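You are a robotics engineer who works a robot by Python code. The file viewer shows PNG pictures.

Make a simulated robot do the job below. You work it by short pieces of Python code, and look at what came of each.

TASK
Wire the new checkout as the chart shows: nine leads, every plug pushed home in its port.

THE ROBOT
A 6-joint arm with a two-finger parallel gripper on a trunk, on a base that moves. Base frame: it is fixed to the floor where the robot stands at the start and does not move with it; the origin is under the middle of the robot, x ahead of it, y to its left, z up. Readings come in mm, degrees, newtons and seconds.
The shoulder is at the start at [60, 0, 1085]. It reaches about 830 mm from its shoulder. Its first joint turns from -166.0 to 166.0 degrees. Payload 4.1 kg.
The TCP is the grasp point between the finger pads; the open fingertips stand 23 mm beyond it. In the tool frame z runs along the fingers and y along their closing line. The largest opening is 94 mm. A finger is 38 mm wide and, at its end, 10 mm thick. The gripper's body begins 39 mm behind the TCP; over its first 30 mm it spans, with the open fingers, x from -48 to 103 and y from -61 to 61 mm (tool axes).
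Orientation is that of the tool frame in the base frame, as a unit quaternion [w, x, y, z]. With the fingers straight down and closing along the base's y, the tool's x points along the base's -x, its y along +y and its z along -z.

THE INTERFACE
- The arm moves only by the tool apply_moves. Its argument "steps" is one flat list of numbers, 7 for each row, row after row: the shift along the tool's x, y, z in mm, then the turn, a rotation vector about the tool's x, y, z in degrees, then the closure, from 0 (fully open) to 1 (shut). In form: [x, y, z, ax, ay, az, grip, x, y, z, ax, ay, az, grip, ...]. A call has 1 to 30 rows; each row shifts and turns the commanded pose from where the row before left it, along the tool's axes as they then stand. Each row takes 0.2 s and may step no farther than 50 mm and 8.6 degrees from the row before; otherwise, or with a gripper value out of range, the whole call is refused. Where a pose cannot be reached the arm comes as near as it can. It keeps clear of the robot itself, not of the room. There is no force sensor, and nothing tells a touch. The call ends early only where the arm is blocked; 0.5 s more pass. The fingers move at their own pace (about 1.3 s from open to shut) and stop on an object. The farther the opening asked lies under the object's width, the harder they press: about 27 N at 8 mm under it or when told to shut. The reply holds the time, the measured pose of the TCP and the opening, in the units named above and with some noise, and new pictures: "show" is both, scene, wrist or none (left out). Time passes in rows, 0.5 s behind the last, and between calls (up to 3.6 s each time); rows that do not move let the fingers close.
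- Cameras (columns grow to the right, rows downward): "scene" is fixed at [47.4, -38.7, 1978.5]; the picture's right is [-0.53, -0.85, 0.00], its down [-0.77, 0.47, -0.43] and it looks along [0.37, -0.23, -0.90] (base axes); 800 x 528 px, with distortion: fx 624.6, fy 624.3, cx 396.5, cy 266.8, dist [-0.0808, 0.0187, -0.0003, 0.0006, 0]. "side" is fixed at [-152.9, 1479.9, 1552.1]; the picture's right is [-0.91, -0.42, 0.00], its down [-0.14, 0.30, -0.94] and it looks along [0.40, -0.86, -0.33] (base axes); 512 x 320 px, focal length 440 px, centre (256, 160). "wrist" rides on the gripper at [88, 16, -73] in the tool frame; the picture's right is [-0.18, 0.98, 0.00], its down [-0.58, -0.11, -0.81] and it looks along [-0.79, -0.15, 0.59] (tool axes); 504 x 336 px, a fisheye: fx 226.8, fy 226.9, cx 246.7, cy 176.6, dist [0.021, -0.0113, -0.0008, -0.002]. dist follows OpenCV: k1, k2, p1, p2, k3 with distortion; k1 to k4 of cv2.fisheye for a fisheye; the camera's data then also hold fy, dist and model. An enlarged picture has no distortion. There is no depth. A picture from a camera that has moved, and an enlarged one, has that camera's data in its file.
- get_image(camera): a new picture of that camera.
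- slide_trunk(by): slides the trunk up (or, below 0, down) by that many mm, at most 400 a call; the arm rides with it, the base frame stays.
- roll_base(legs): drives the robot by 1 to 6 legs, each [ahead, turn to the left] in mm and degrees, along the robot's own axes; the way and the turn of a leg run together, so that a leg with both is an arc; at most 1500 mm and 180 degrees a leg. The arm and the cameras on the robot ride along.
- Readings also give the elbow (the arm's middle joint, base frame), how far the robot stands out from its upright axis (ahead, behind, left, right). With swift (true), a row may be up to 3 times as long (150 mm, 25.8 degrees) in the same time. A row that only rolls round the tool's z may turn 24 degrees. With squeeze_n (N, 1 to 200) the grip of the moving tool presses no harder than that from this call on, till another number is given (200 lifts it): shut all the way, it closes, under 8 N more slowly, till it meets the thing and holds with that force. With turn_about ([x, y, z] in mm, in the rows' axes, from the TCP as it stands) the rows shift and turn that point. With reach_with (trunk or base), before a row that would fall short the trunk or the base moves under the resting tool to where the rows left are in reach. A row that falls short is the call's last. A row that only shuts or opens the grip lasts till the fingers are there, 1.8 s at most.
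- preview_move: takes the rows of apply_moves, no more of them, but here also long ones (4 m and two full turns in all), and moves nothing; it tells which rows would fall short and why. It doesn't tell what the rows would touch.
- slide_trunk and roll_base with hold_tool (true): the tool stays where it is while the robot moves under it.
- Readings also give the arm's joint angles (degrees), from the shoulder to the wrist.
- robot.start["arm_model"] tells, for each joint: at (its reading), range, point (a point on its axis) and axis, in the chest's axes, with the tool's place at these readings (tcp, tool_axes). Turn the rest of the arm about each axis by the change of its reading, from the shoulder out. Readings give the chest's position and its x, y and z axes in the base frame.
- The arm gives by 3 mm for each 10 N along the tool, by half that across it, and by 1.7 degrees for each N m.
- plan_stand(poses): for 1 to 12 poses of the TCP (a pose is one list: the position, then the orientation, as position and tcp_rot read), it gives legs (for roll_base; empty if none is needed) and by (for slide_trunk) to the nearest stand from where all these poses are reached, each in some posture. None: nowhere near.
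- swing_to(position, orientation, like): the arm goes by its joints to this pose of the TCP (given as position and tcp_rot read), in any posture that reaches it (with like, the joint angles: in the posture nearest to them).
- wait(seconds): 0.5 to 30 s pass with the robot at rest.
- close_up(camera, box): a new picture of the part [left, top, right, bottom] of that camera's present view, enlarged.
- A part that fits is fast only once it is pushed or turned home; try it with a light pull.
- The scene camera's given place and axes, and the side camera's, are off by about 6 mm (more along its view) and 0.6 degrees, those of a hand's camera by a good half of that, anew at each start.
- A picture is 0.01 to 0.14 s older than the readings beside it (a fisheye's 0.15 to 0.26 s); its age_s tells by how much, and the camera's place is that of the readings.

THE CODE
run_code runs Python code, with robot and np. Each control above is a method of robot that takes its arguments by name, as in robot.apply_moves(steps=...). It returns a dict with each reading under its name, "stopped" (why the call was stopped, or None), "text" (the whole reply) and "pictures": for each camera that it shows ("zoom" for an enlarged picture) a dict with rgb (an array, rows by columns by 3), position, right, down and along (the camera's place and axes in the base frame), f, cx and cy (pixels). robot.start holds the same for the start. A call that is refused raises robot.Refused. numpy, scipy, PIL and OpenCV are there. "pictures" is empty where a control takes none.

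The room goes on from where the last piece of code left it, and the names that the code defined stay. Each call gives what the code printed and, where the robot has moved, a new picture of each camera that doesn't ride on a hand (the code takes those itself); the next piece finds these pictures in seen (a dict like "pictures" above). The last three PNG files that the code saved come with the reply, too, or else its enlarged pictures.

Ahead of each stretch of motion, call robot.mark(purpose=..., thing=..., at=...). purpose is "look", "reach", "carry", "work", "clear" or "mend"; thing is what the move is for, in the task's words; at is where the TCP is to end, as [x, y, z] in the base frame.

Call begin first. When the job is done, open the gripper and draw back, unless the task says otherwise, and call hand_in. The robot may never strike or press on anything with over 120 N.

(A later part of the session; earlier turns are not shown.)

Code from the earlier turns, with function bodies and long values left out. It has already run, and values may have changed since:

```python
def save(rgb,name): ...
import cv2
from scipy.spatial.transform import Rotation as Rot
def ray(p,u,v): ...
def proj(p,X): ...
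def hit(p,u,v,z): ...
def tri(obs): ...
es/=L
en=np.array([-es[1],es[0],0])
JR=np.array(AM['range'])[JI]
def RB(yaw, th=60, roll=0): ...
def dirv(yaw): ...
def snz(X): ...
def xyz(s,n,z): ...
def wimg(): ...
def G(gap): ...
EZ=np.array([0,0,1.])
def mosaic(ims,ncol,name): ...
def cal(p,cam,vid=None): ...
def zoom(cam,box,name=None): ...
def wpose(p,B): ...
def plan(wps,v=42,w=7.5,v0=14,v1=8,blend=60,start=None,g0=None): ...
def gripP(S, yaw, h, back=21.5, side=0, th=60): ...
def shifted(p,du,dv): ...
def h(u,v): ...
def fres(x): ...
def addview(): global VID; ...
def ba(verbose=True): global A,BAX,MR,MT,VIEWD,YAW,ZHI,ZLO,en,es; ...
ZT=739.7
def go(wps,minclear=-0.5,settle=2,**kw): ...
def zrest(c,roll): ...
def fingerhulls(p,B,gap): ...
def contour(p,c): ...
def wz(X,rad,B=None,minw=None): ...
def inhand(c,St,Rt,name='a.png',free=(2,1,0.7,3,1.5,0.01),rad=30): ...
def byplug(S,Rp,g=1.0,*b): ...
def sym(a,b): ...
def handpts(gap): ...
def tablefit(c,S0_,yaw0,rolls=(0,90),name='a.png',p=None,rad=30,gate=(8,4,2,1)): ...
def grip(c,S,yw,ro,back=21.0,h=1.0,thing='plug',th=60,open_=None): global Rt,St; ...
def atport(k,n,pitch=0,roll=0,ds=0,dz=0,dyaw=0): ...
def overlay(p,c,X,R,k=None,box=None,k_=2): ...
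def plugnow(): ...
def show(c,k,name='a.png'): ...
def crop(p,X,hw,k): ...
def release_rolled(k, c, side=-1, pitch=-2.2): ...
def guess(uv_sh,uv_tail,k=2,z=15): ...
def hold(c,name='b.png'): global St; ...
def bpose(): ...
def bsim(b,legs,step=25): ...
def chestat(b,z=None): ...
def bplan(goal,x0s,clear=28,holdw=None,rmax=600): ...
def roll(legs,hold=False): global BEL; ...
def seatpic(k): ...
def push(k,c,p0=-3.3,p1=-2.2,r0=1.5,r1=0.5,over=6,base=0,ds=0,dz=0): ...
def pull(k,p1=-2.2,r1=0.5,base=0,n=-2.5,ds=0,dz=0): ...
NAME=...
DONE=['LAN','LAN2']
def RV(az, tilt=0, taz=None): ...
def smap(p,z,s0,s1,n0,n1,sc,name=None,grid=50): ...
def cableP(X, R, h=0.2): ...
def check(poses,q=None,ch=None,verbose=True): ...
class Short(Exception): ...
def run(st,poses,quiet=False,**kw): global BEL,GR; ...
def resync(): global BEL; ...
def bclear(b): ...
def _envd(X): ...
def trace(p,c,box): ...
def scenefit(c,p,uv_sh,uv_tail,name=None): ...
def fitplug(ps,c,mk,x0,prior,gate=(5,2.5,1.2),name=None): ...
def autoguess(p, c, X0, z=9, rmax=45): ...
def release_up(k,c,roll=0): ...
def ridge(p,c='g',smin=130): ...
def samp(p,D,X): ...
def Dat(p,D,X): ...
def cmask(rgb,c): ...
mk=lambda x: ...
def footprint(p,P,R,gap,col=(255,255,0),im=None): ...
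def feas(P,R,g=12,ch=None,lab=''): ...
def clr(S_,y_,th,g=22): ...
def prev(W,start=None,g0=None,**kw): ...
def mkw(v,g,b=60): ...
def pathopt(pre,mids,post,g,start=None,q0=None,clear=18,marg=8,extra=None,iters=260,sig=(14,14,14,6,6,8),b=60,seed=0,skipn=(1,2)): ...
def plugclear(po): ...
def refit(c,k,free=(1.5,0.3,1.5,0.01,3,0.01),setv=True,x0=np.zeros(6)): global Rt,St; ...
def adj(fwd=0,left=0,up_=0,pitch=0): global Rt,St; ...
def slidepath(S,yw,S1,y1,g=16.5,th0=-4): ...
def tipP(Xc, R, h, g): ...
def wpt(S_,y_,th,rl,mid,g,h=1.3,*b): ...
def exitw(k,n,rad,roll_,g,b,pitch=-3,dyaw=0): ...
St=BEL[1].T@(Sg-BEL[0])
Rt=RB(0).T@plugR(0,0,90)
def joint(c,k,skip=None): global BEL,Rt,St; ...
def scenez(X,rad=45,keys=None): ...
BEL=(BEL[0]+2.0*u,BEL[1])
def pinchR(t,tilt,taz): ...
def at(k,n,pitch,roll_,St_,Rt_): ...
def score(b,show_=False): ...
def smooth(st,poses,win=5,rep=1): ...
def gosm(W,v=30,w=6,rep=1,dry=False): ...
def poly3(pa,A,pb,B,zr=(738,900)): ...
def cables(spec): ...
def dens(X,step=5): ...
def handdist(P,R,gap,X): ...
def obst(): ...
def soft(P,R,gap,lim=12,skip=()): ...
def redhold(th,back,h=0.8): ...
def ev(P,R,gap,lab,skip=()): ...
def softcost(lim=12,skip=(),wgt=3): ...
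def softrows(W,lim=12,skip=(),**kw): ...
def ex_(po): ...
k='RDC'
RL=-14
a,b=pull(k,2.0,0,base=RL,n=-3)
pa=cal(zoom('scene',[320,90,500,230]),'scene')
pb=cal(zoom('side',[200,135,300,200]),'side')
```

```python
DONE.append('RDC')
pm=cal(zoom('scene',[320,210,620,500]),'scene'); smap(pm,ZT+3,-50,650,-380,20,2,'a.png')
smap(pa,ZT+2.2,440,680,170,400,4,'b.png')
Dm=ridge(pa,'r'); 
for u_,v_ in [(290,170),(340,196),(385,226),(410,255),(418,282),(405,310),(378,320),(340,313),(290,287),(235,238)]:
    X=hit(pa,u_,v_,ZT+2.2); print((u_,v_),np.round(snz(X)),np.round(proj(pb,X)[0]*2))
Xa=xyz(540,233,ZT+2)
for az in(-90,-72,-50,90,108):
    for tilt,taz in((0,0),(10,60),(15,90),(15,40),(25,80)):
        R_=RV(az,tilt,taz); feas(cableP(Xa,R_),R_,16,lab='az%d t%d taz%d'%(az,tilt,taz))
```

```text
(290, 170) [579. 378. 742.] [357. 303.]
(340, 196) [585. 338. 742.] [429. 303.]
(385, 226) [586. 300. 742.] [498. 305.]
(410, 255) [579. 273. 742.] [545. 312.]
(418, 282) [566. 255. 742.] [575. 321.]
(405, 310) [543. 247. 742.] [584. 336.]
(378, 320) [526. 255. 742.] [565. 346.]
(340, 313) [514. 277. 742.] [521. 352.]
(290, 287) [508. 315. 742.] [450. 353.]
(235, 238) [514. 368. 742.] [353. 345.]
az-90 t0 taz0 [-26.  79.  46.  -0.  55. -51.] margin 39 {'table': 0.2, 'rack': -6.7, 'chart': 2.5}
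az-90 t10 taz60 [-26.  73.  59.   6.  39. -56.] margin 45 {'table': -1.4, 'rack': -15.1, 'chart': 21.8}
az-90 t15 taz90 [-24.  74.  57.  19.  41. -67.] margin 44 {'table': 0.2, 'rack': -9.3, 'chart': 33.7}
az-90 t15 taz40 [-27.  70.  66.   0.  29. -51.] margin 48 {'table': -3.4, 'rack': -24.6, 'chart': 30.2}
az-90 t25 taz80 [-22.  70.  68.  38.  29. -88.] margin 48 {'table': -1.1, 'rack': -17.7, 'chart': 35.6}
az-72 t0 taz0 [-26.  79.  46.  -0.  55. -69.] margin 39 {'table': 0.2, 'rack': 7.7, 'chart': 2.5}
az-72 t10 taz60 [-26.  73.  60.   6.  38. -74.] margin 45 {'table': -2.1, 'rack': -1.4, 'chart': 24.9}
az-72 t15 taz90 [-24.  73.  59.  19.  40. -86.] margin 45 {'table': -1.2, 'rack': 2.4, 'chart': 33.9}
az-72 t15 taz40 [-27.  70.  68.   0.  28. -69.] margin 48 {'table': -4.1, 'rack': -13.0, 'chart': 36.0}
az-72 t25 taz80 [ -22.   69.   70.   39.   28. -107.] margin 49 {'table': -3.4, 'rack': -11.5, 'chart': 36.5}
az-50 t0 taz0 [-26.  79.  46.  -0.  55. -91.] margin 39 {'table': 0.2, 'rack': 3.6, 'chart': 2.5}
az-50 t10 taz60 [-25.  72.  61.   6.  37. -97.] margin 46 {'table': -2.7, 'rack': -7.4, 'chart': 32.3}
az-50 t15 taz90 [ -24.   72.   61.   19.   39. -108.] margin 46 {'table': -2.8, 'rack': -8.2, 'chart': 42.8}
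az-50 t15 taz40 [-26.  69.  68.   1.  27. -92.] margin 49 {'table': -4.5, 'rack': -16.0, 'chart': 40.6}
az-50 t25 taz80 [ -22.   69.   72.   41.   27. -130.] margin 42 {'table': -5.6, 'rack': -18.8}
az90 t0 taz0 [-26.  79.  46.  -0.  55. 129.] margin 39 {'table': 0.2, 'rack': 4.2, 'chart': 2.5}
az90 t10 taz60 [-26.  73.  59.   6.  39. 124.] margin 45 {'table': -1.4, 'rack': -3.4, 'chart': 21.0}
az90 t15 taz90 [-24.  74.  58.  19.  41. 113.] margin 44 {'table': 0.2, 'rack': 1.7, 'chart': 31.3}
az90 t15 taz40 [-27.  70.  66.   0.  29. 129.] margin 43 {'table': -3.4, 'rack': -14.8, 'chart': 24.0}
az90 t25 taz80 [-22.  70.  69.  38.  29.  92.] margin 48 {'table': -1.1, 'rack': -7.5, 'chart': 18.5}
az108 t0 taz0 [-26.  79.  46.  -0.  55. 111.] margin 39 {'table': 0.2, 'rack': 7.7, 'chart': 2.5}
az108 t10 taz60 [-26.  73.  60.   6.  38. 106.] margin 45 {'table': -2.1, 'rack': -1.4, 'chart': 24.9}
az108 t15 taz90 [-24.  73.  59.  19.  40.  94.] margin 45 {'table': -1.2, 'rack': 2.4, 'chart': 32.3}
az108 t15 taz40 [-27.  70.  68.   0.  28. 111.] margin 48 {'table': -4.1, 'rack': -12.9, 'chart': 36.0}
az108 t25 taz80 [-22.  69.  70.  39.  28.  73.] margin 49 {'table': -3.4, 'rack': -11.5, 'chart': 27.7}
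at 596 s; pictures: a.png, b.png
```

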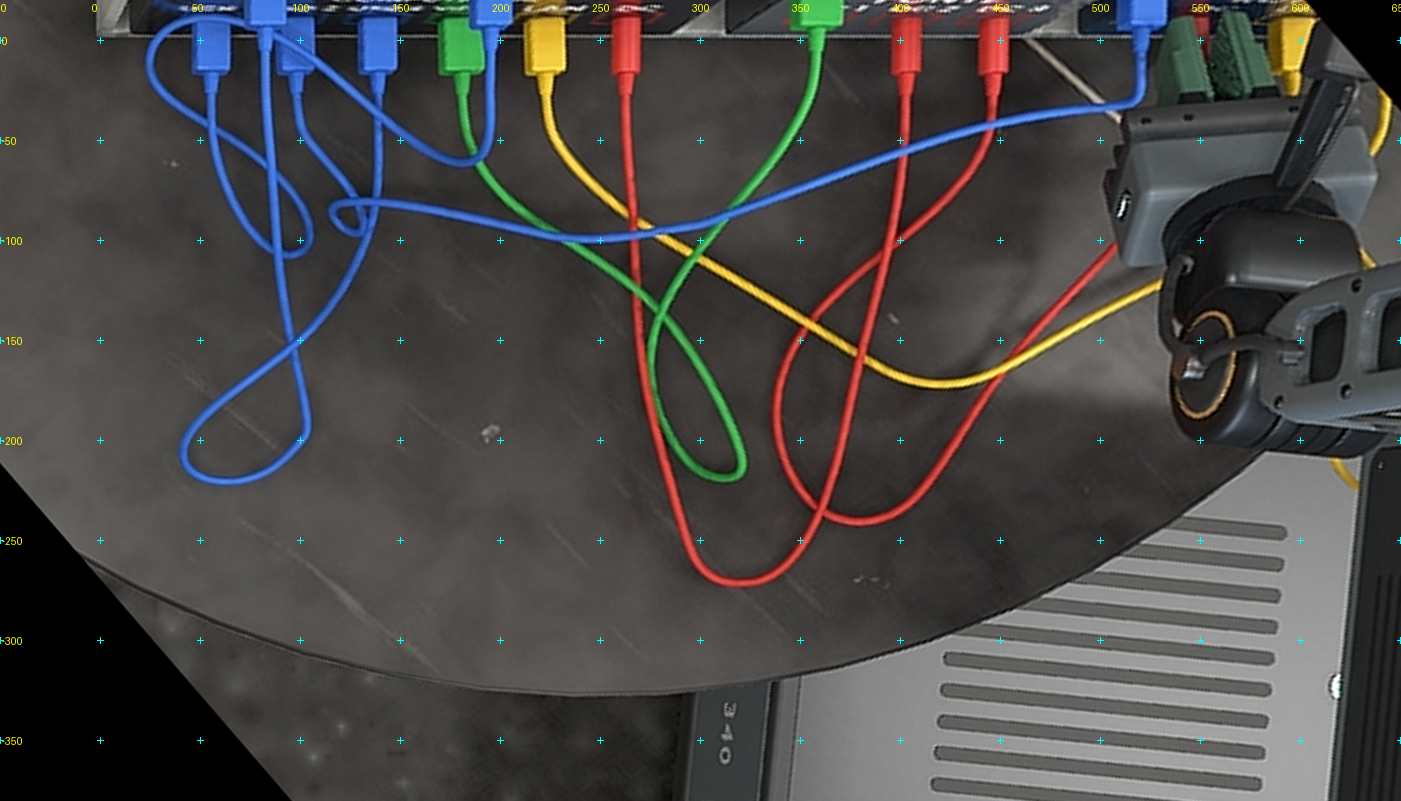

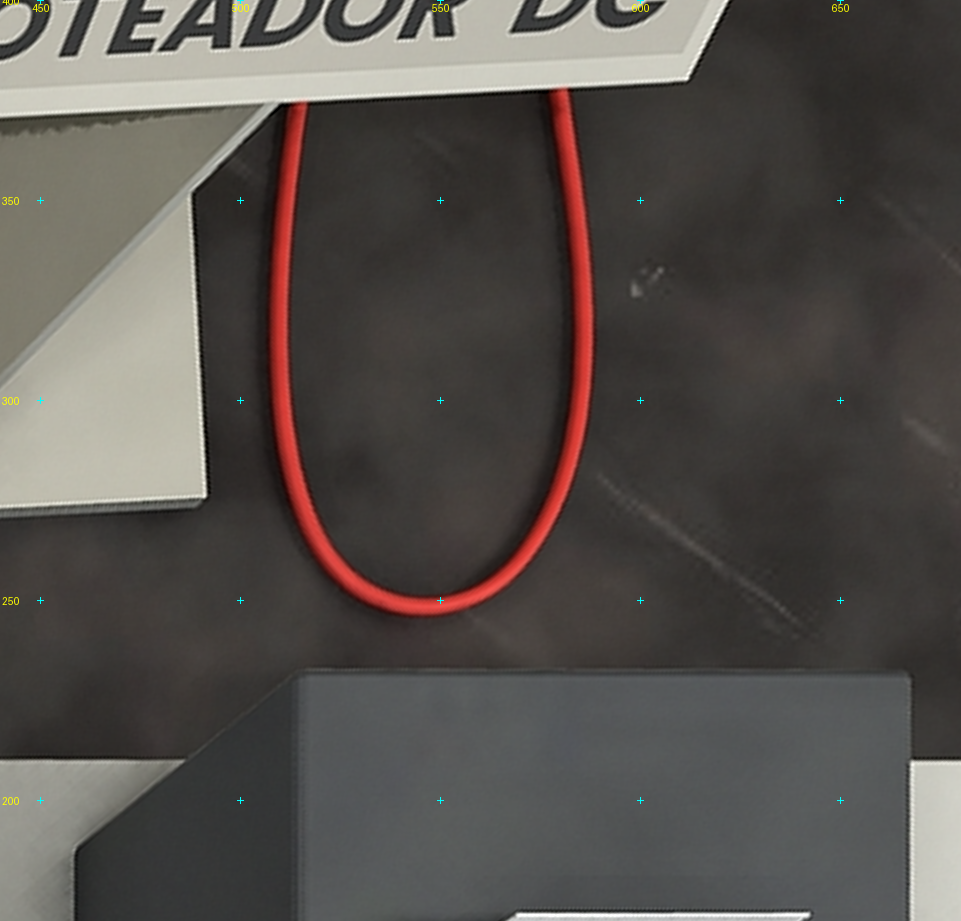

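```python
for z in(915,925,935): print('chart corner',np.round(snz(hit(pa,319,138,z))))
Xa=xyz(548,247,ZT+2)
for az in(-72,-62):
    for tilt in(4,7):
        R_=pinchR(dirv(az),tilt,108); feas(cableP(Xa,R_),R_,18,lab='az%d t%d'%(az,tilt))
print(JR.T)
for s_,n_,z_,az in[(580,270,1040,-68),(590,230,1150,-66),(590,170,1230,-62),(580,110,1275,-55),(540,20,1280,-40),(450,-80,1275,-25),(300,-180,1230,-10),(175,-225,1150,-4),(175,-225,1040,-4),(280,-268,930,-4),(400,-315,770,-4)]:
    for tilt in(0,15):
        az_=np.degrees(np.arctan2(*(xyz(s_,n_,0)-xyz(763,-340,0))[[1,0]]))
        R_=RV(az,tilt,az_); feas(xyz(s_,n_,z_),R_,4,lab='%s t%d'%((s_,n_,z_),tilt))
for y_ in(60,70,78,84,90,110,120):
    S_=xyz(160,-220,746.2); feas(gripP(S_,y_,0.5,22,th=57),RB(y_,57),21,lab='grip yaw %d'%y_)
```

```text
chart corner [508. 288. 915.]
chart corner [502. 283. 925.]
chart corner [496. 277. 935.]
az-72 t4 [-24.  81.  42.   5.  56. -74.] margin 37 {'table': 0.2, 'rack': 21.6, 'chart': 22.9}
az-72 t7 [-24.  81.  43.   8.  55. -76.] margin 37 {'table': 0.2, 'rack': 23.5, 'chart': 25.7}
az-62 t4 [-24.  81.  42.   5.  55. -84.] margin 37 {'table': -0.0, 'rack': 19.9, 'chart': 23.2}
az-62 t7 [-24.  80.  44.   8.  54. -86.] margin 38 {'table': -0.2, 'rack': 18.6, 'chart': 26.0}
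[[-164.  -84.    2. -164. -115. -172.]
 [ 164.  118.  147.  164.  115.  172.]]
(580, 270, 1040) t0 [-22.  62.  30.  -0.  88. -78.] margin 27 {}
(580, 270, 1040) t15 [-22.  47.  59.   0.  59. -78.] margin 56 {}
(590, 230, 1150) t0 [-22.  48.  37.  -0.  95. -80.] margin 20 {}
(590, 230, 1150) t15 [-22.  34.  62.   0.  69. -80.] margin 46 {}
(590, 170, 1230) t0 [-24.  34.  47.  -0.  99. -82.] margin 16 {}
(590, 170, 1230) t15 [-24.  22.  67.   0.  76. -82.] margin 39 {}
(580, 110, 1275) t0 [-27.  23.  57.  -0. 100. -85.] margin 15 {}
(580, 110, 1275) t15 [-27.  12.  73.   0.  80. -85.] margin 35 {}
(540, 20, 1280) t0 [-37.   9.  75.  -0.  96. -91.] margin 19 {}
(540, 20, 1280) t15 [-37.   0.  86.   0.  78. -91.] margin 37 {}
(450, -80, 1275) t0 [-56.   6.  80.  -0.  94. -87.] margin 21 {}
(450, -80, 1275) t15 [-56.  -3.  91.  -0.  77. -87.] margin 38 {}
(300, -180, 1230) t0 [-77.  21.  67.  -0.  92. -81.] margin 23 {}
(300, -180, 1230) t15 [-77.  12.  81.  -0.  72. -81.] margin 43 {}
(175, -225, 1150) t0 [-85.  50.  34.  -0.  96. -79.] margin 19 {}
(175, -225, 1150) t15 [-85.  35.  61.  -0.  69. -79.] margin 46 {}
(175, -225, 1040) t0 [-85.  48.  56.  -0.  76. -79.] margin 39 {}
(175, -225, 1040) t15 [-85.  38.  74.  -0.  53. -79.] margin 62 {}
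(280, -268, 930) t0 [-87.  36.  97.  -0.  46. -76.] margin 50 {}
(280, -268, 930) t15 [-87.  31. 109.  -0.  26. -76.] margin 38 {}
(400, -315, 770) t0 [-92.  47. 121.  -0.  12. -71.] margin 26 {'table': 7.3}
(400, -315, 770) t15 [ -92.   46.  129. -179.   10.  108.] margin -15 {'table': 3.6}
grip yaw 60 [ -98.   70.   86. -113.   44.  -27.] margin 48 {'table': 0.5}
grip yaw 70 [ -95.   68.   91. -131.   42.  -19.] margin 33 {'table': 0.5}
grip yaw 78 [ -92.   67.   95. -145.   41.  -13.] margin 19 {'table': 0.5}
grip yaw 84 [ -90.   66.   96. -156.   41.   -8.] margin 8 {'table': 0.5}
grip yaw 90 [ -87.   66.   97. -167.   41.   -4.] margin -3 {'table': 0.5}
grip yaw 110 [-79.  66.  96. 156.  41.   8.] margin 8 {'table': 0.5}
grip yaw 120 [-75.  67.  93. 137.  41.  16.] margin 27 {'table': 0.5}
at 596 s; pictures: none, as the robot has not moved
```

```python
pc=cal(zoom('side',[215,105,275,160]),'side'); save(cv2.resize(pc['rgb'],None,fx=2,fy=2,interpolation=cv2.INTER_CUBIC),'c.png')
o_,d_=ray(pa,319,138)
for z in(915,925,935,945,955): print(z,np.round(proj(pc,o_+d_*(z-o_[2])/d_[2])[0]*2))
Rp_=pinchR(dirv(-68),6,112); Pp_=cableP(Xa,Rp_); print(snz(Pp_))
P_,R_,_=byplug(*atport(k,-1.2,2,RL))
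pre=[(P_+18*EZ-26*en-4*es,R_,G(22),15)]
post=[(Pp_+[0,0,150]+8*es,Rp_,G(20),50),(Pp_+[0,0,55],Rp_,G(20))]
sc_=softcost(15,skip=('RDC',))
mid=pathopt(pre,[(520,-95,900,5,52,-8),(555,-40,1015,-30,30,0),(575,170,1010,-62,2,0)],post,G(20),start=(P_,R_),extra=sc_,iters=220,skipn=(2,4),clear=24,marg=12)
W=pre+mid+post; prev(W,start=(P_,R_),g0=G(22)); softrows(W,start=(P_,R_),g0=G(22))
```

```text
915 [554. 400.]
925 [564. 383.]
935 [574. 365.]
945 [584. 347.]
955 [595. 329.]
[543.41 246.67 764.76]
cost 833 pen 2 [[513.0, -90.0, 893.0, 8.0, 48.0, -10.0], [554.0, -31.0, 1013.0, -15.0, 32.0, -3.0], [591.0, 172.0, 987.0, -44.0, 1.0, 2.0]]
rows 20 clear {'table': (50.3, 0, 1), 'rack': (20.2, 0, 35), 'chart': (14.7, 18, 25), 'self': (34.4, 0, 56)} ikerr 0.0 margin [92. 45. 13. 52. 53. 76.] maxstep [ 6.  8.  9. 12.  4. 10.] end [-24.  73.  48.   7.  58. -79.]
every row is in reach
0 [514. -51. 823.] {'RDC': ('fin', 11)}
1 [513. -69. 849.] {}
2 [514. -80. 877.] {}
3 [519. -81. 906.] {}
4 [527. -70. 935.] {}
5 [537. -55. 964.] {}
6 [546. -39. 989.] {}
7 [ 555.  -16. 1004.] {}
8 [ 562.   15. 1007.] {}
9 [ 568.   50. 1002.] {}
10 [575.  85. 998.] {}
11 [581. 120. 993.] {}
12 [585. 153. 986.] {}
13 [582. 183. 972.] {}
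14 [572. 207. 953.] {}
15 [560. 229. 930.] {}
16 [551. 244. 893.] {}
17 [547. 247. 858.] {}
18 [545. 247. 833.] {}
19 [543. 247. 820.] {}
at 596 s; pictures: scene, side, c.png
```

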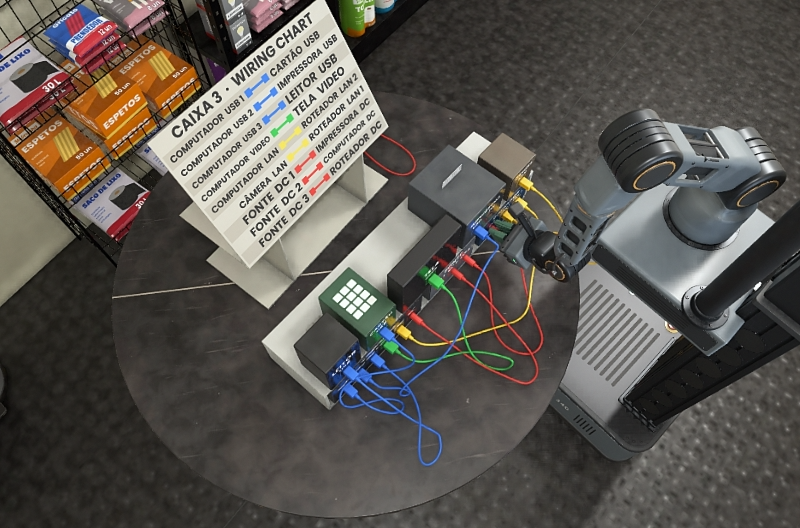

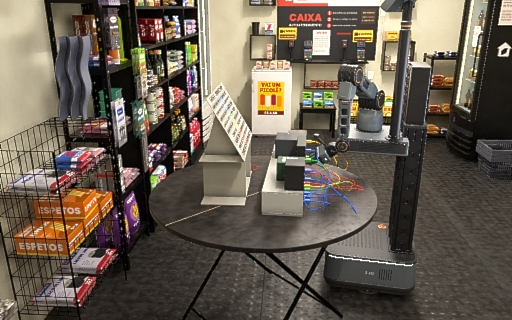

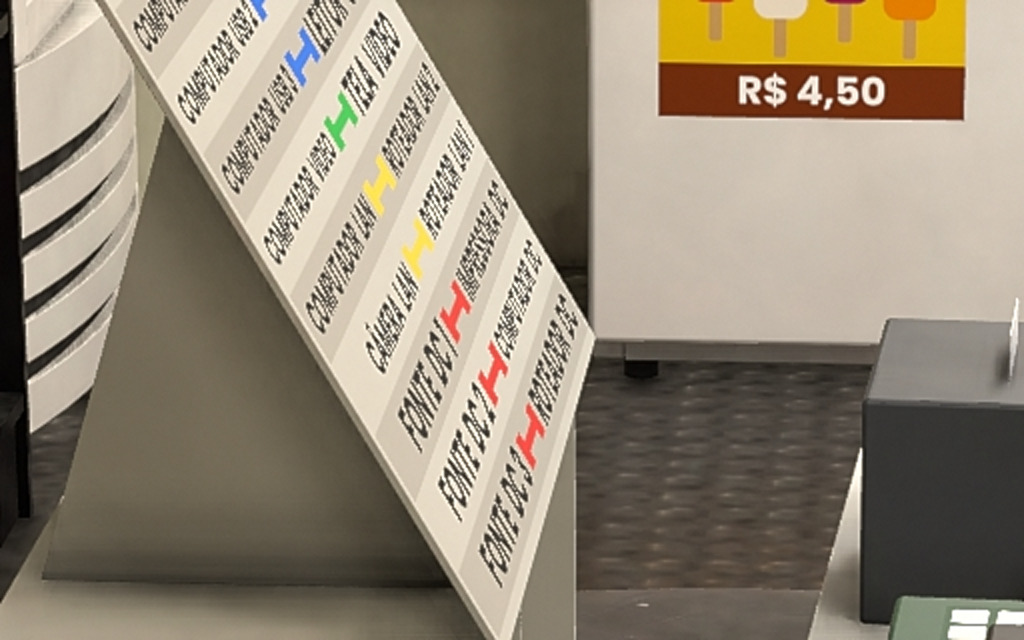

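```python
robot.mark(purpose='clear',thing='let go of the plug in '+NAME[k],at=list(pre[0][0]))
run(BEL,[(P_,R_,G(14)),(P_,R_,G(22))],quiet=True)
W=pre+[mkw(v,G(20)) for v in([513,-92,895,8,48,-10],[556,-33,1022,-18,30,-3],[591,175,1000,-50,1,2])]+post
robot.mark(purpose='reach',thing='last red lead, by its loop',at=list(post[-1][0]))
go(W,v0=12,minclear=-1); resync()
pf=wpose(wimg(),BEL); save(cv2.resize(pf['rgb'],None,fx=2,fy=2,interpolation=cv2.INTER_CUBIC),'a.png')
pw=wz(Xa,55); smap(pw,ZT+2.2,490,610,215,320,6,'b.png',grid=10); save(seatpic('RDC'),'c.png')
```

```text
rows 20 clear {'table': (49.4, 0, 1), 'rack': (19.1, 0, 35), 'chart': (14.7, 17, 24), 'self': (33.9, 0, 56)} ikerr 0.0 margin [92. 45. 13. 52. 53. 81.] maxstep [ 6.  8. 10. 12.  4.  9.] end [-24.  73.  48.   7.  58. -79.]
aim [ 762.4  -513.89  819.76] off [0.83 1.22 1.35] rot 0.43 gap 20.3 q [-24.   73.6  47.    6.7  58.3 -79.4] t 601.5
at 602 s; pictures: scene, side, a.png, b.png, c.png
```

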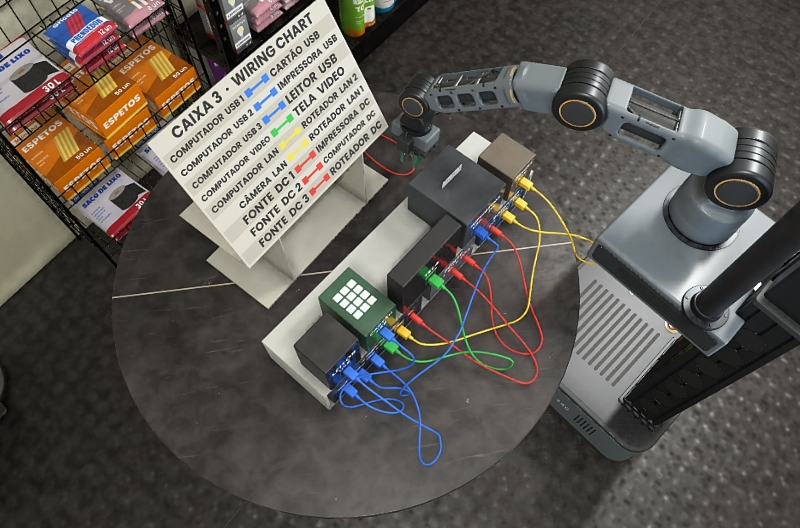

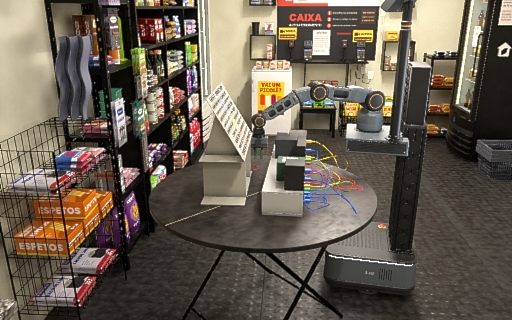

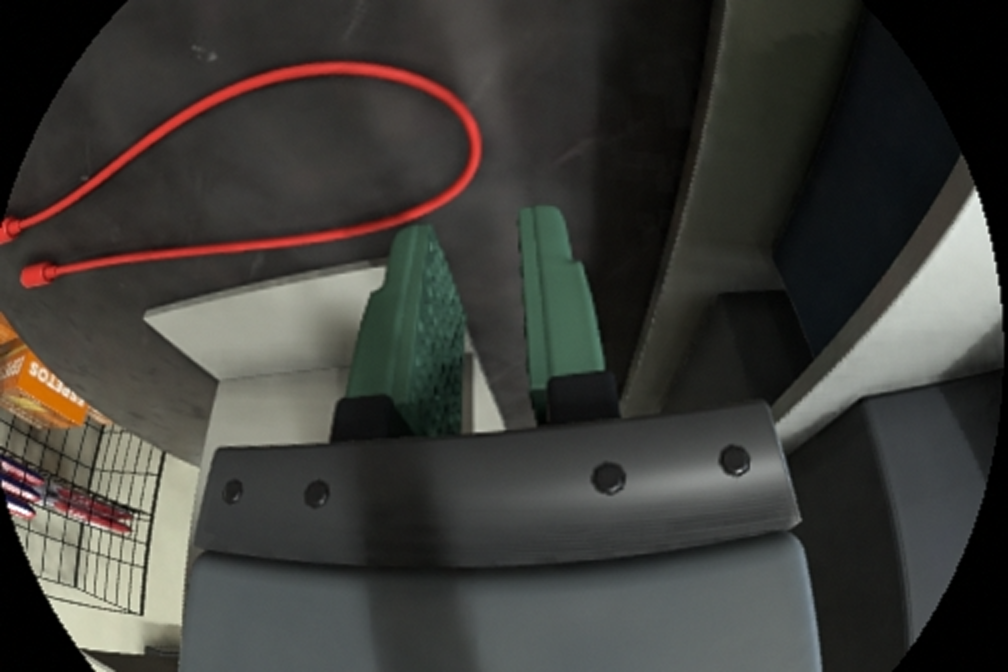

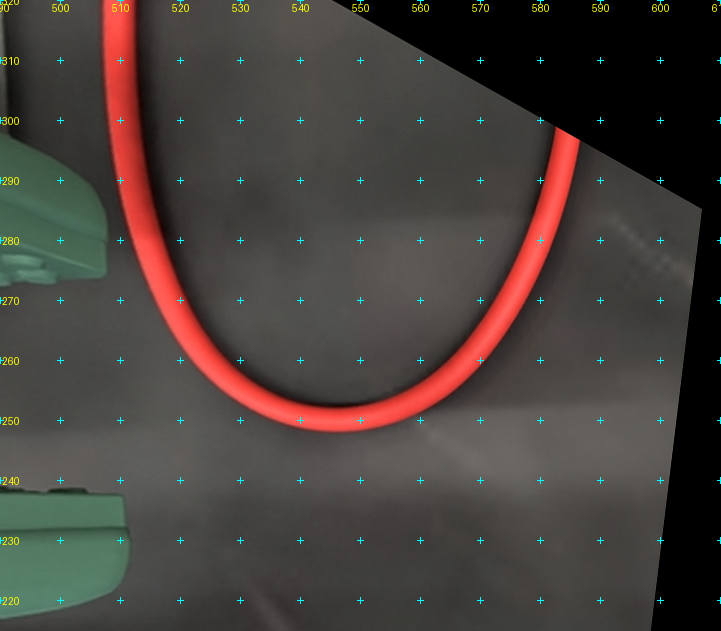

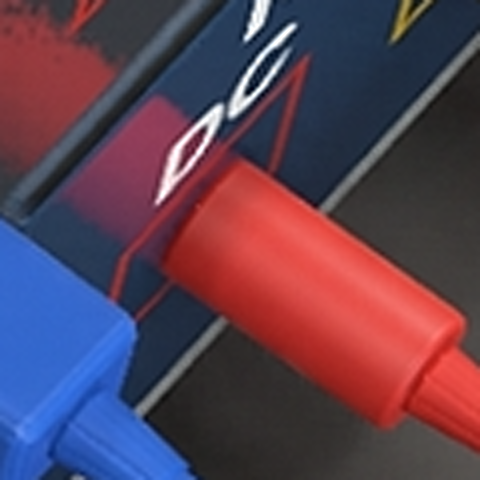

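```python
Rp_=pinchR(dirv(-72),4,108); Pp_=tipP(xyz(545,253.5,ZT),Rp_,0.0,0); print(snz(Pp_))
robot.mark(purpose='reach',thing='last red lead, by its loop',at=list(Pp_))
go([(Pp_+[0,0,22],Rp_,G(23),10),(Pp_,Rp_,G(23))],v=14,v0=9,v1=3,settle=0,minclear=-1)
run(BEL,[(BEL[0],BEL[1],1.0)]*2)
pw=wz(xyz(548,256,ZT+4),45); save(pw['rgb'],'a.png'); ps=cal(zoom('scene',[365,130,445,190]),'scene'); save(ps['rgb'],'b.png')
```

```text
[546.6  253.5  763.97]
rows 6 clear {'table': (0.0, 5, 8), 'rack': (20.4, 5, 59), 'chart': (20.8, 0, 25)} ikerr 0.0 margin [140.  34.  35. 158.  57.  94.] maxstep [0. 2. 2. 1. 0. 2.] end [-24.  84.  37.   4.  58. -74.]
aim [ 769.89 -514.83  763.97] off [ 1.5  -0.23 -0.43] rot 0.57 gap 22.6 q [-24.   83.4  37.7   4.4  57.2 -73.7] t 603.6
aim [ 769.89 -514.83  763.97] off [ 1.5  -0.08 -0.37] rot 0.60 gap 3.5 q [-24.   83.4  37.7   4.5  57.2 -73.7] t 604.6
at 605 s; pictures: scene, side, a.png, b.png
```

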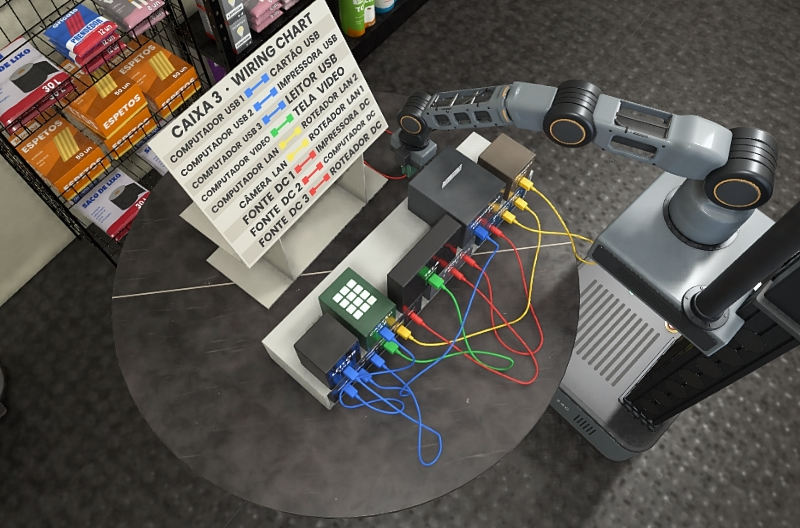

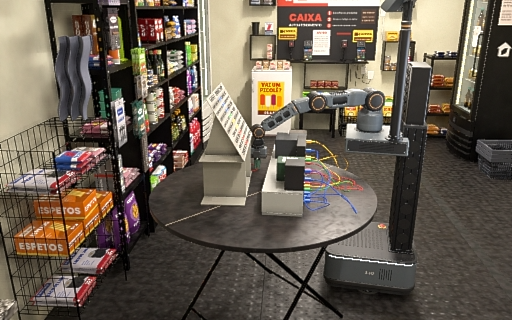

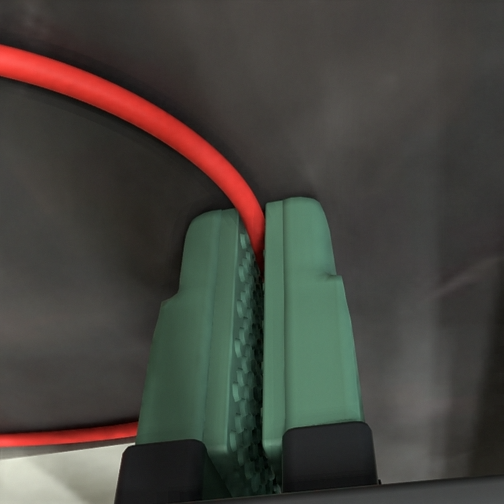

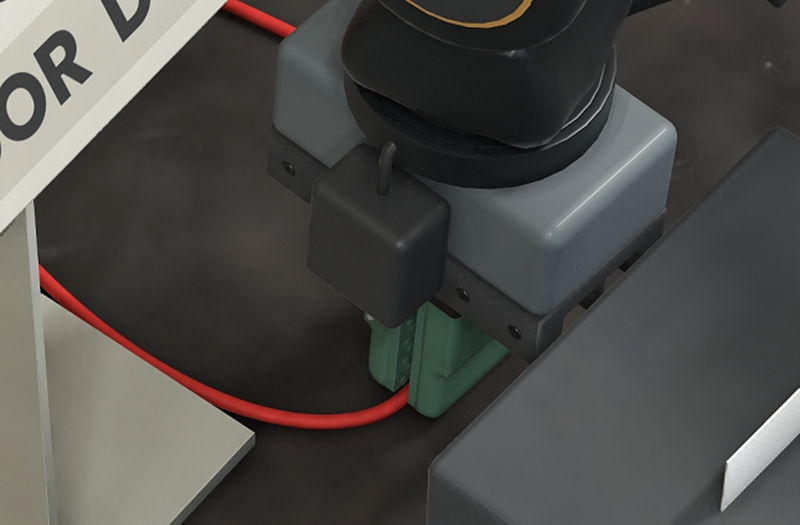

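```python
R1=RV(-68,0)
st,p1=plan([(xyz(556,256,820),Rp_,1.0,30),(xyz(585,264,930),RV(-70,0),1.0,50),(xyz(592,264,990),R1,1.0)],v=24,v0=8,v1=12)
_,p2=plan([(xyz(593,258,1075),R1,1.0)],v=11,v0=12,v1=9,start=(p1[-1][0],p1[-1][1]),g0=1.0)
poses=p1+p2; check(poses)
robot.mark(purpose='carry',thing='last red lead, lift it off the table',at=list(poses[-1][0]))
run(st,poses)
pf=wpose(wimg(),BEL); save(cv2.resize(pf['rgb'],None,fx=2,fy=2,interpolation=cv2.INTER_CUBIC),'a.png')
pa=cal(zoom('scene',[320,20,520,200]),'scene'); save(pa['rgb'],'b.png')
pb=cal(zoom('side',[210,85,310,175]),'side'); save(cv2.resize(pb['rgb'],None,fx=2,fy=2,interpolation=cv2.INTER_CUBIC),'c.png')
```

```text
rows 19 clear {'table': (12.1, 0, 8), 'rack': (29.2, 0, 59), 'chart': (23.0, 0, 56)} ikerr 0.0 margin [140.  36.  34. 160.  27.  93.] maxstep [0. 3. 3. 1. 2. 1.] end [-21.  56.  36.  -0.  88. -79.]
aim [ 788.4  -557.61 1075.  ] off [ 0.02 -0.11 -0.53] rot 0.41 gap 3.4 q [-20.9  55.2  37.7  -0.2  86.9 -78.4] t 608.9
at 610 s; pictures: scene, side, a.png, b.png, c.png
```

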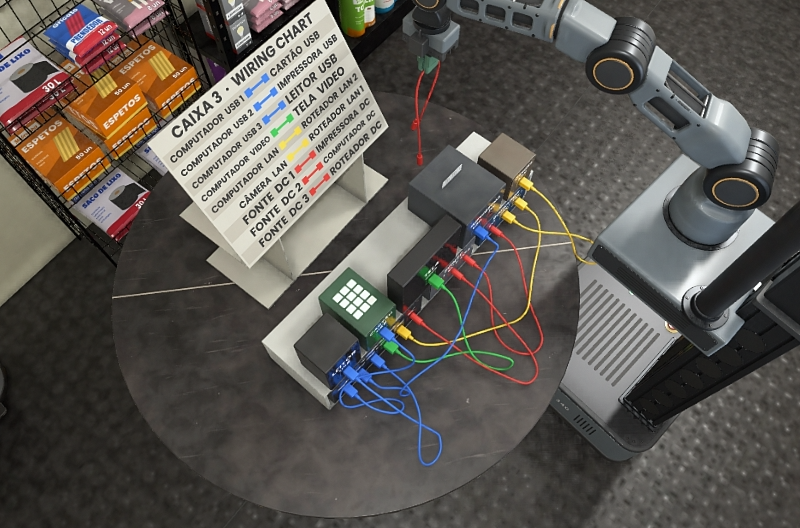

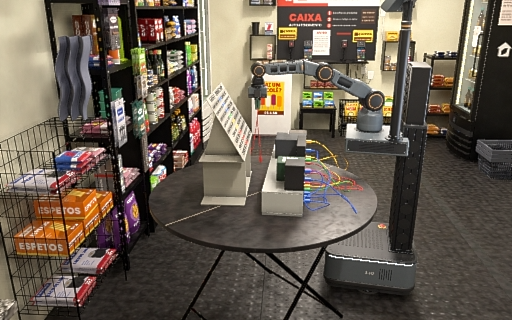

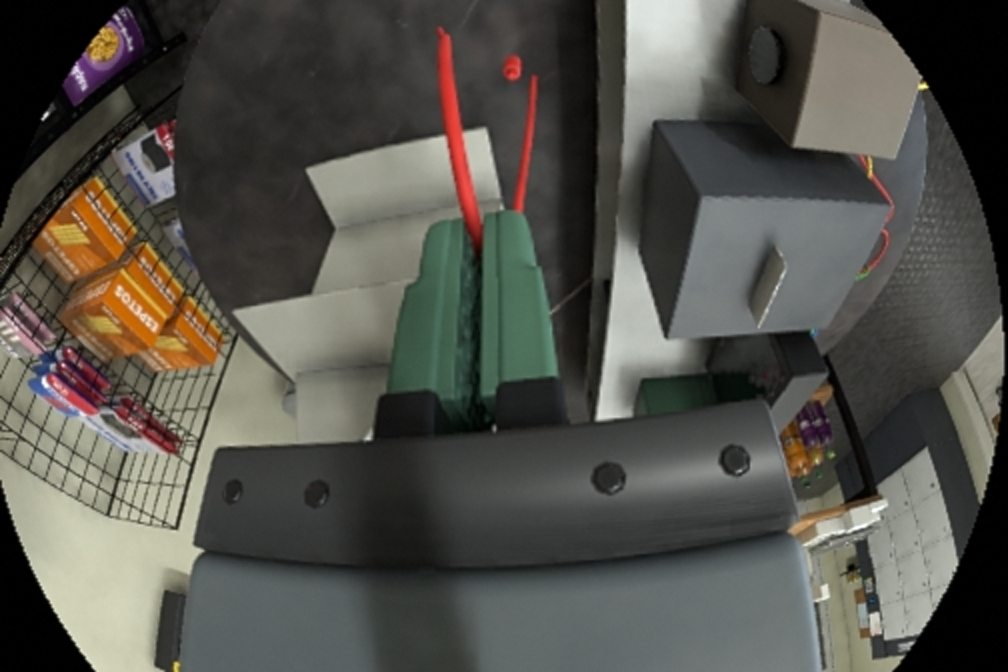

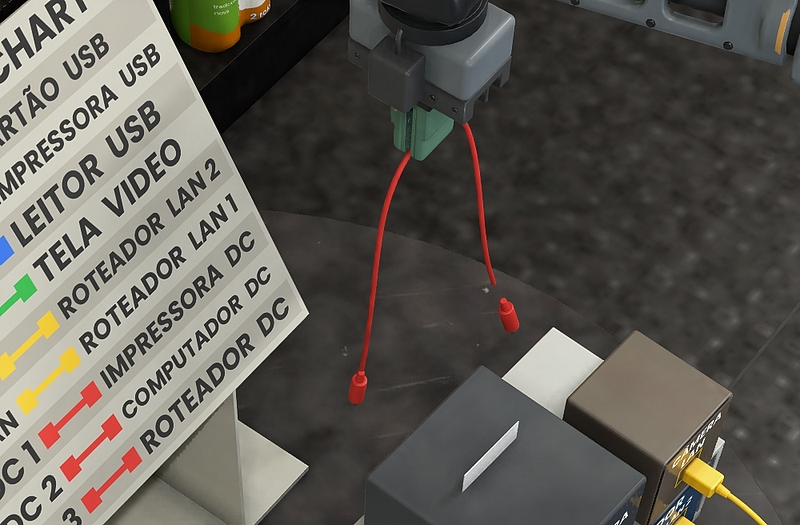

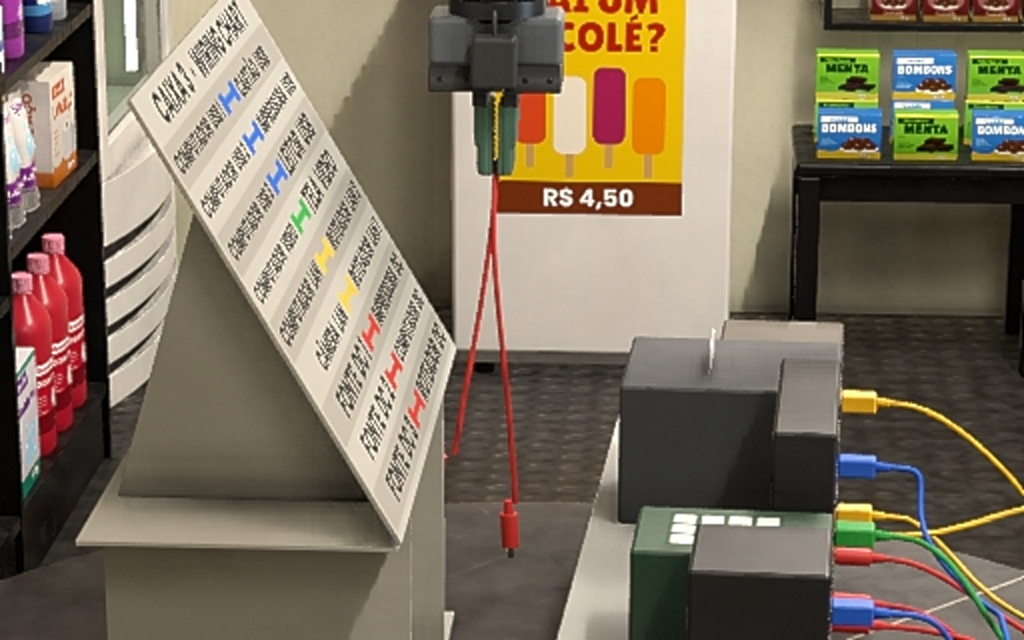

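```python
AZL=-6
W=[(xyz(597,245,1200),RV(-66,4,30),1.0,60),(xyz(597,150,1296),RV(-60,6,35),1.0,70),(xyz(570,-10,1298),RV(-45,3,50),1.0,80),(xyz(400,-170,1262),RV(-22,0),1.0,90),(xyz(215,-215,1175),RV(-9,0),1.0,60),(xyz(158,-220,1112),RV(AZL,0),1.0)]
poses=gosm(W,v=34,w=4,rep=2,dry=True)
for po in poses[::2]:
    T=po[0]-[0,0,315]; Q=np.array([T+a*es+b*en for a in(-70,0,70) for b in(-40,0,40)]); print(np.round(snz(po[0])),round(_envd(Q)['rack'].min()),round(_envd(Q)['chart'].min()))
```

```text
rows 36 clear {} ikerr 0.0 margin [ 79.  62.  30. 164.  18.  86.] maxstep [5. 6. 6. 0. 2. 2.] end [-85.  55.  32.  -0.  93. -77.]
[ 593.  258. 1076.] 43 41
[ 593.  256. 1088.] 41 46
[ 594.  251. 1121.] 36 71
[ 596.  235. 1171.] 22 71
[ 596.  204. 1224.] 16 39
[ 593.  157. 1264.] -1 54
[ 585.   99. 1287.] 22 105
[ 568.   38. 1293.] 28 163
[ 540.  -19. 1291.] 26 220
[ 500.  -70. 1283.] 35 270
[ 453. -114. 1271.] 74 314
[ 401. -150. 1255.] 110 350
[ 345. -177. 1234.] 137 377
[ 288. -196. 1207.] 156 397
[ 234. -208. 1175.] 168 413
[ 192. -216. 1143.] 176 427
[ 167. -219. 1122.] 179 435
[ 159. -220. 1113.] 180 439
at 610 s; pictures: none, as the robot has not moved
```

```python
W=[(xyz(602,245,1235),RV(-66,10,30),1.0,60),(xyz(606,175,1318),RV(-60,14,33),1.0,60),(xyz(580,-10,1312),RV(-45,6,50),1.0,80),(xyz(400,-170,1265),RV(-22,0),1.0,90),(xyz(215,-215,1175),RV(-9,0),1.0,60),(xyz(158,-220,1112),RV(AZL,0),1.0)]
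poses=gosm(W,v=34,w=4,rep=2,dry=True)
cl=[]
for po in poses:
    T=po[0]+po[1]@[0,0,23]-[0,0,292]; Q=np.array([T+a*es+b*en for a in(-70,0,70) for b in(-40,0,40)]); cl.append(round(_envd(Q)['rack'].min()))
print(cl)
if min(cl)>=15:
    robot.mark(purpose='carry',thing='last red lead to the free patch in front',at=list(poses[-1][0]))
    gosm(W,v=34,w=4,rep=2)
    ims=[]
    pa=cal(zoom('scene',[380,330,600,520]),'scene'); save(pa['rgb'],'b.png')
    pb=cal(zoom('side',[270,110,400,230]),'side'); save(cv2.resize(pb['rgb'],None,fx=2,fy=2,interpolation=cv2.INTER_CUBIC),'c.png')
    pf=wpose(wimg(),BEL); save(cv2.resize(pf['rgb'],None,fx=2,fy=2,interpolation=cv2.INTER_CUBIC),'a.png')
```

```text
rows 37 clear {} ikerr 0.0 margin [ 79.  62.  30. 163.  21.  84.] maxstep [5. 6. 7. 0. 1. 2.] end [-85.  55.  32.  -0.  93. -77.]
[43, 43, 42, 41, 40, 37, 35, 50, 38, 21, 15, 30, 40, 45, 47, 45, 42, 38, 34, 41, 57, 74, 93, 110, 124, 137, 147, 155, 162, 168, 172, 176, 178, 179, 180, 180, 180]
rows 37 clear {} ikerr 0.0 margin [ 79.  62.  30. 163.  21.  84.] maxstep [5. 6. 7. 0. 1. 2.] end [-85.  55.  32.  -0.  93. -77.]
aim [ 200.01 -290.19 1112.  ] off [-0.43  1.56 -2.78] rot 0.67 gap 3.4 q [-84.6  55.6  31.   -0.3  93.6 -76.6] t 618.5
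at 620 s; pictures: scene, side, b.png, c.png, a.png
```

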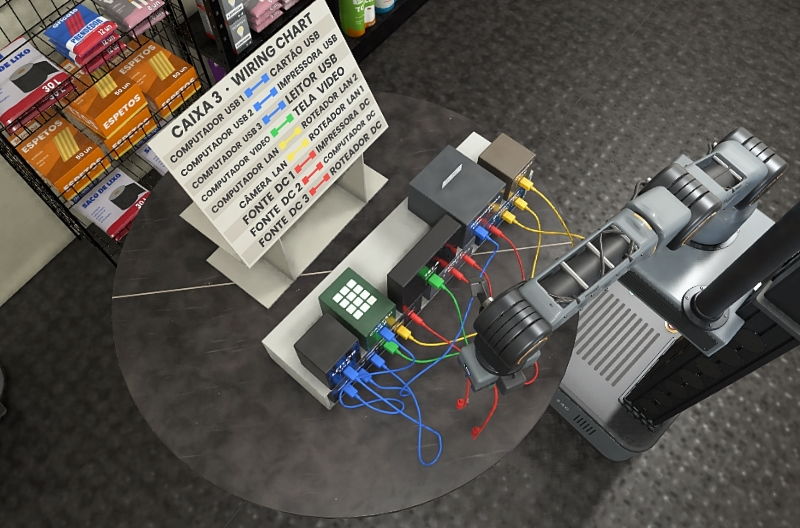

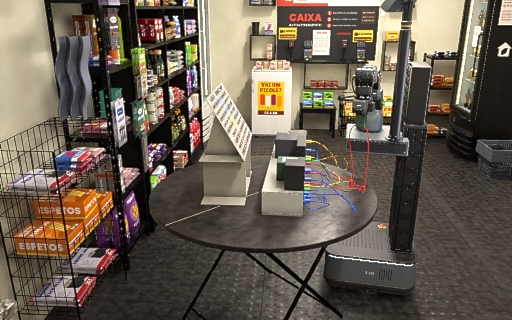

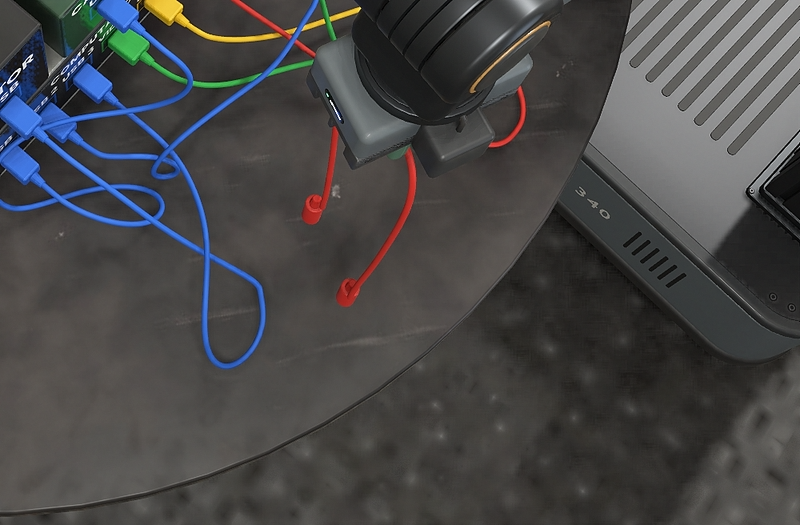

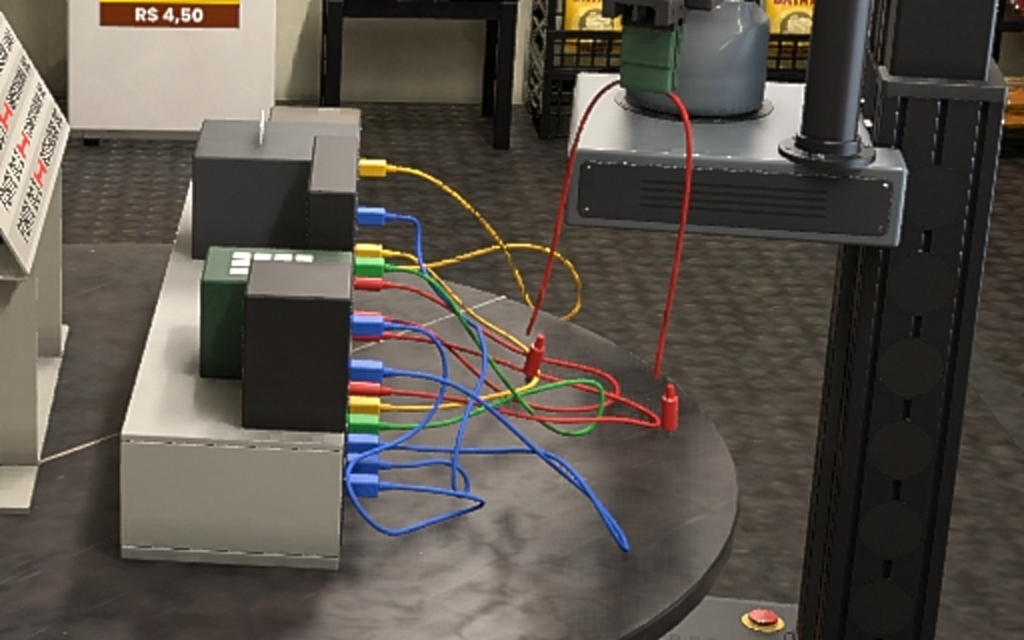

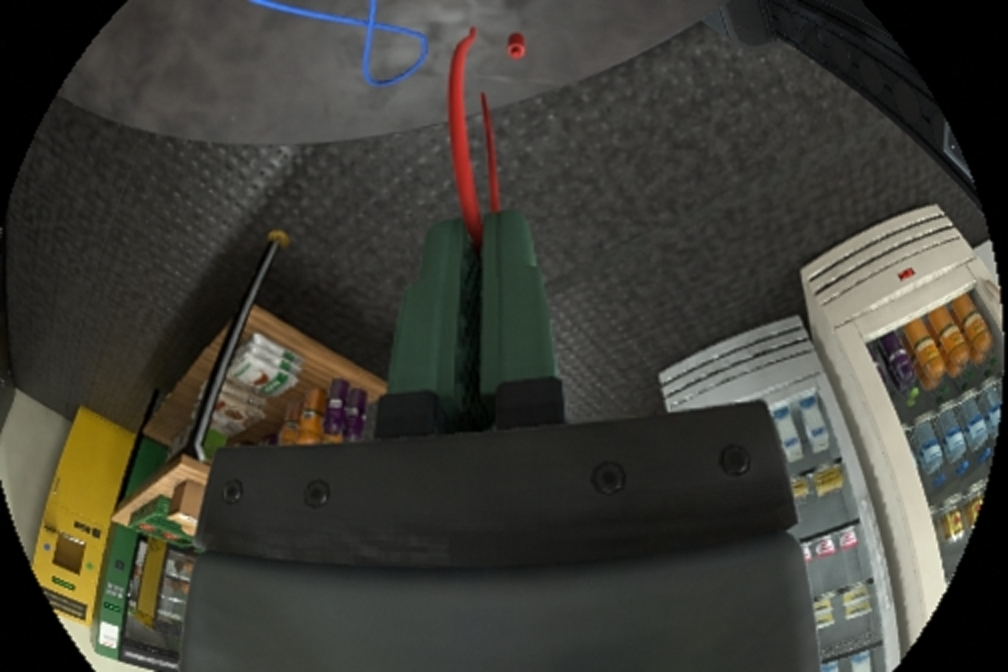

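```python
def blobs(p,rpx,nmax=2,region=None):
    m=cmask(p['rgb'],'r'); body=cv2.morphologyEx(m,cv2.MORPH_OPEN,cv2.getStructuringElement(cv2.MORPH_ELLIPSE,(rpx,rpx))); n,lab,stt,cen=cv2.connectedComponentsWithStats(body)
    o=[(stt[i,4],cen[i]) for i in range(1,n) if region is None or (region[0]<cen[i][0]<region[2] and region[1]<cen[i][1]<region[3])]
    return [c for a,c in sorted(o,key=lambda t:-t[0])[:nmax]]
def sway(N=8):
    out=[]
    for i in range(N):
        r=robot.close_up(camera='scene',box=[380,330,600,520]); ps=cal(zoom('scene',[380,330,600,520]),'scene')
        B_=sorted(blobs(ps,11,region=(230,140,480,420)),key=lambda c:c[1])
        out.append([snz(hit(ps,*c,BEL[0][2]-275))[:2] for c in B_]); print(r.get('time'),np.round(out[-1]).tolist())
    return out
o=sway(8)
pa=cal(zoom('scene',[380,330,600,520]),'scene'); pb=cal(zoom('side',[320,150,400,210]),'side')
Ba=sorted(blobs(pa,11,region=(230,140,480,420)),key=lambda c:c[1]); Bb=sorted(blobs(pb,9,region=(100,50,450,300)),key=lambda c:c[0]); print(Ba,Bb)
for a_,b_ in zip(Ba,Bb):
    X,e=tri([(pa,*a_),(pb,b_[0]-2.5,b_[1]+4)]); print(snz(X),e)
save(pa['rgb'],'b.png'); save(pb['rgb'],'c.png')
```

```text
None [[177.0, -177.0], [164.0, -246.0]]
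None [[171.0, -202.0], [145.0, -254.0]]
None [[171.0, -201.0], [134.0, -258.0]]
None [[173.0, -187.0], [115.0, -262.0]]
None [[178.0, -164.0], [111.0, -260.0]]
None [[123.0, -254.0]]
None [[144.0, -248.0]]
None [[176.0, -175.0], [159.0, -246.0]]
[array([321.97, 170.35]), array([378.41, 244.26])] [array([202.78, 161.6 ]), array([269.72, 191.76])]
[ 172.46 -193.66  843.76] [6.3, 6.3]
[ 163.36 -250.44  823.06] [3.5, 3.5]
at 624 s; pictures: b.png, c.png
```

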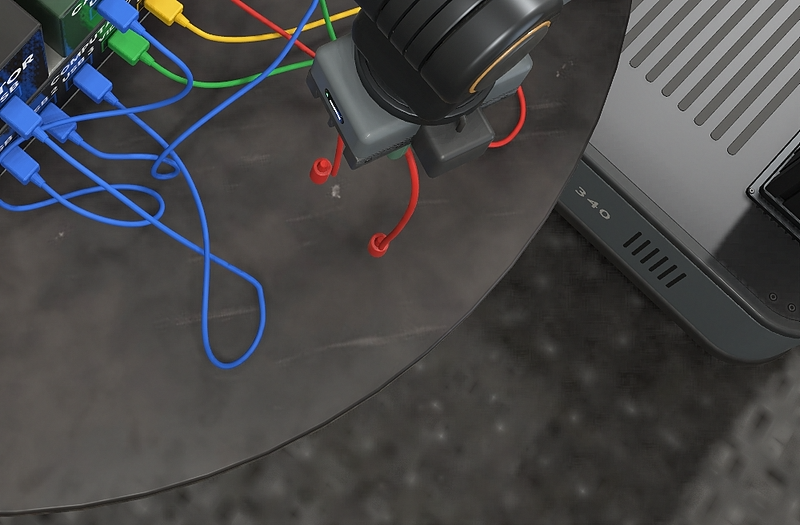

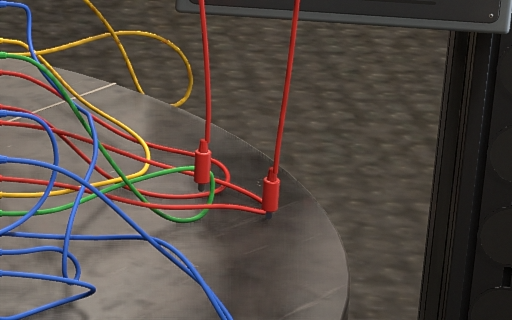

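```python
zt=ZT+23
W=[(xyz(160,-220,zt+300),RV(AZL,0),1.0,20),(xyz(200,-240,zt+252),RV(AZL,0),1.0,40),(xyz(268,-270,zt+188),RV(AZL,0),1.0,60),(xyz(345,-292,zt+100),RV(AZL+2,0),1.0,60),(xyz(408,-300,zt+26),RV(AZL+5,0),1.0,20),(xyz(416,-300,zt+7),RV(AZL+5,0),1.0)]
prev(W,v=22,v0=12,v1=6)
robot.mark(purpose='carry',thing='lay the last red lead down in front',at=list(W[-1][0]))
go(W,v=22,v0=12,v1=6)
pm=cal(zoom('scene',[380,300,620,500]),'scene'); smap(pm,ZT+6,30,480,-380,-60,2.6,'a.png')
pb=cal(zoom('side',[300,160,390,230]),'side'); save(cv2.resize(pb['rgb'],None,fx=2,fy=2,interpolation=cv2.INTER_CUBIC),'c.png')
pf=wpose(wimg(),BEL); save(cv2.resize(pf['rgb'],None,fx=2,fy=2,interpolation=cv2.INTER_CUBIC),'b.png')
```

```text
rows 22 clear {'table': (7.0, 21, 4)} ikerr 0.0 margin [ 74.  64.  23. 164.  25.  95.] maxstep [0. 3. 8. 0. 5. 1.] end [-89.  46. 124.   0.  10. -77.]
every row is in reach
rows 22 clear {'table': (7.0, 21, 4)} ikerr 0.0 margin [ 74.  64.  23. 164.  25.  95.] maxstep [0. 3. 8. 0. 5. 1.] end [-89.  46. 124.   0.  10. -77.]
aim [ 203.   -560.29  769.7 ] off [-0.72  0.56 -3.87] rot 0.52 gap 3.4 q [-89.6  47.1 123.6  -1.2   9.2 -75.5] t 633.0
at 633 s; pictures: scene, side, a.png, c.png, b.png
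```

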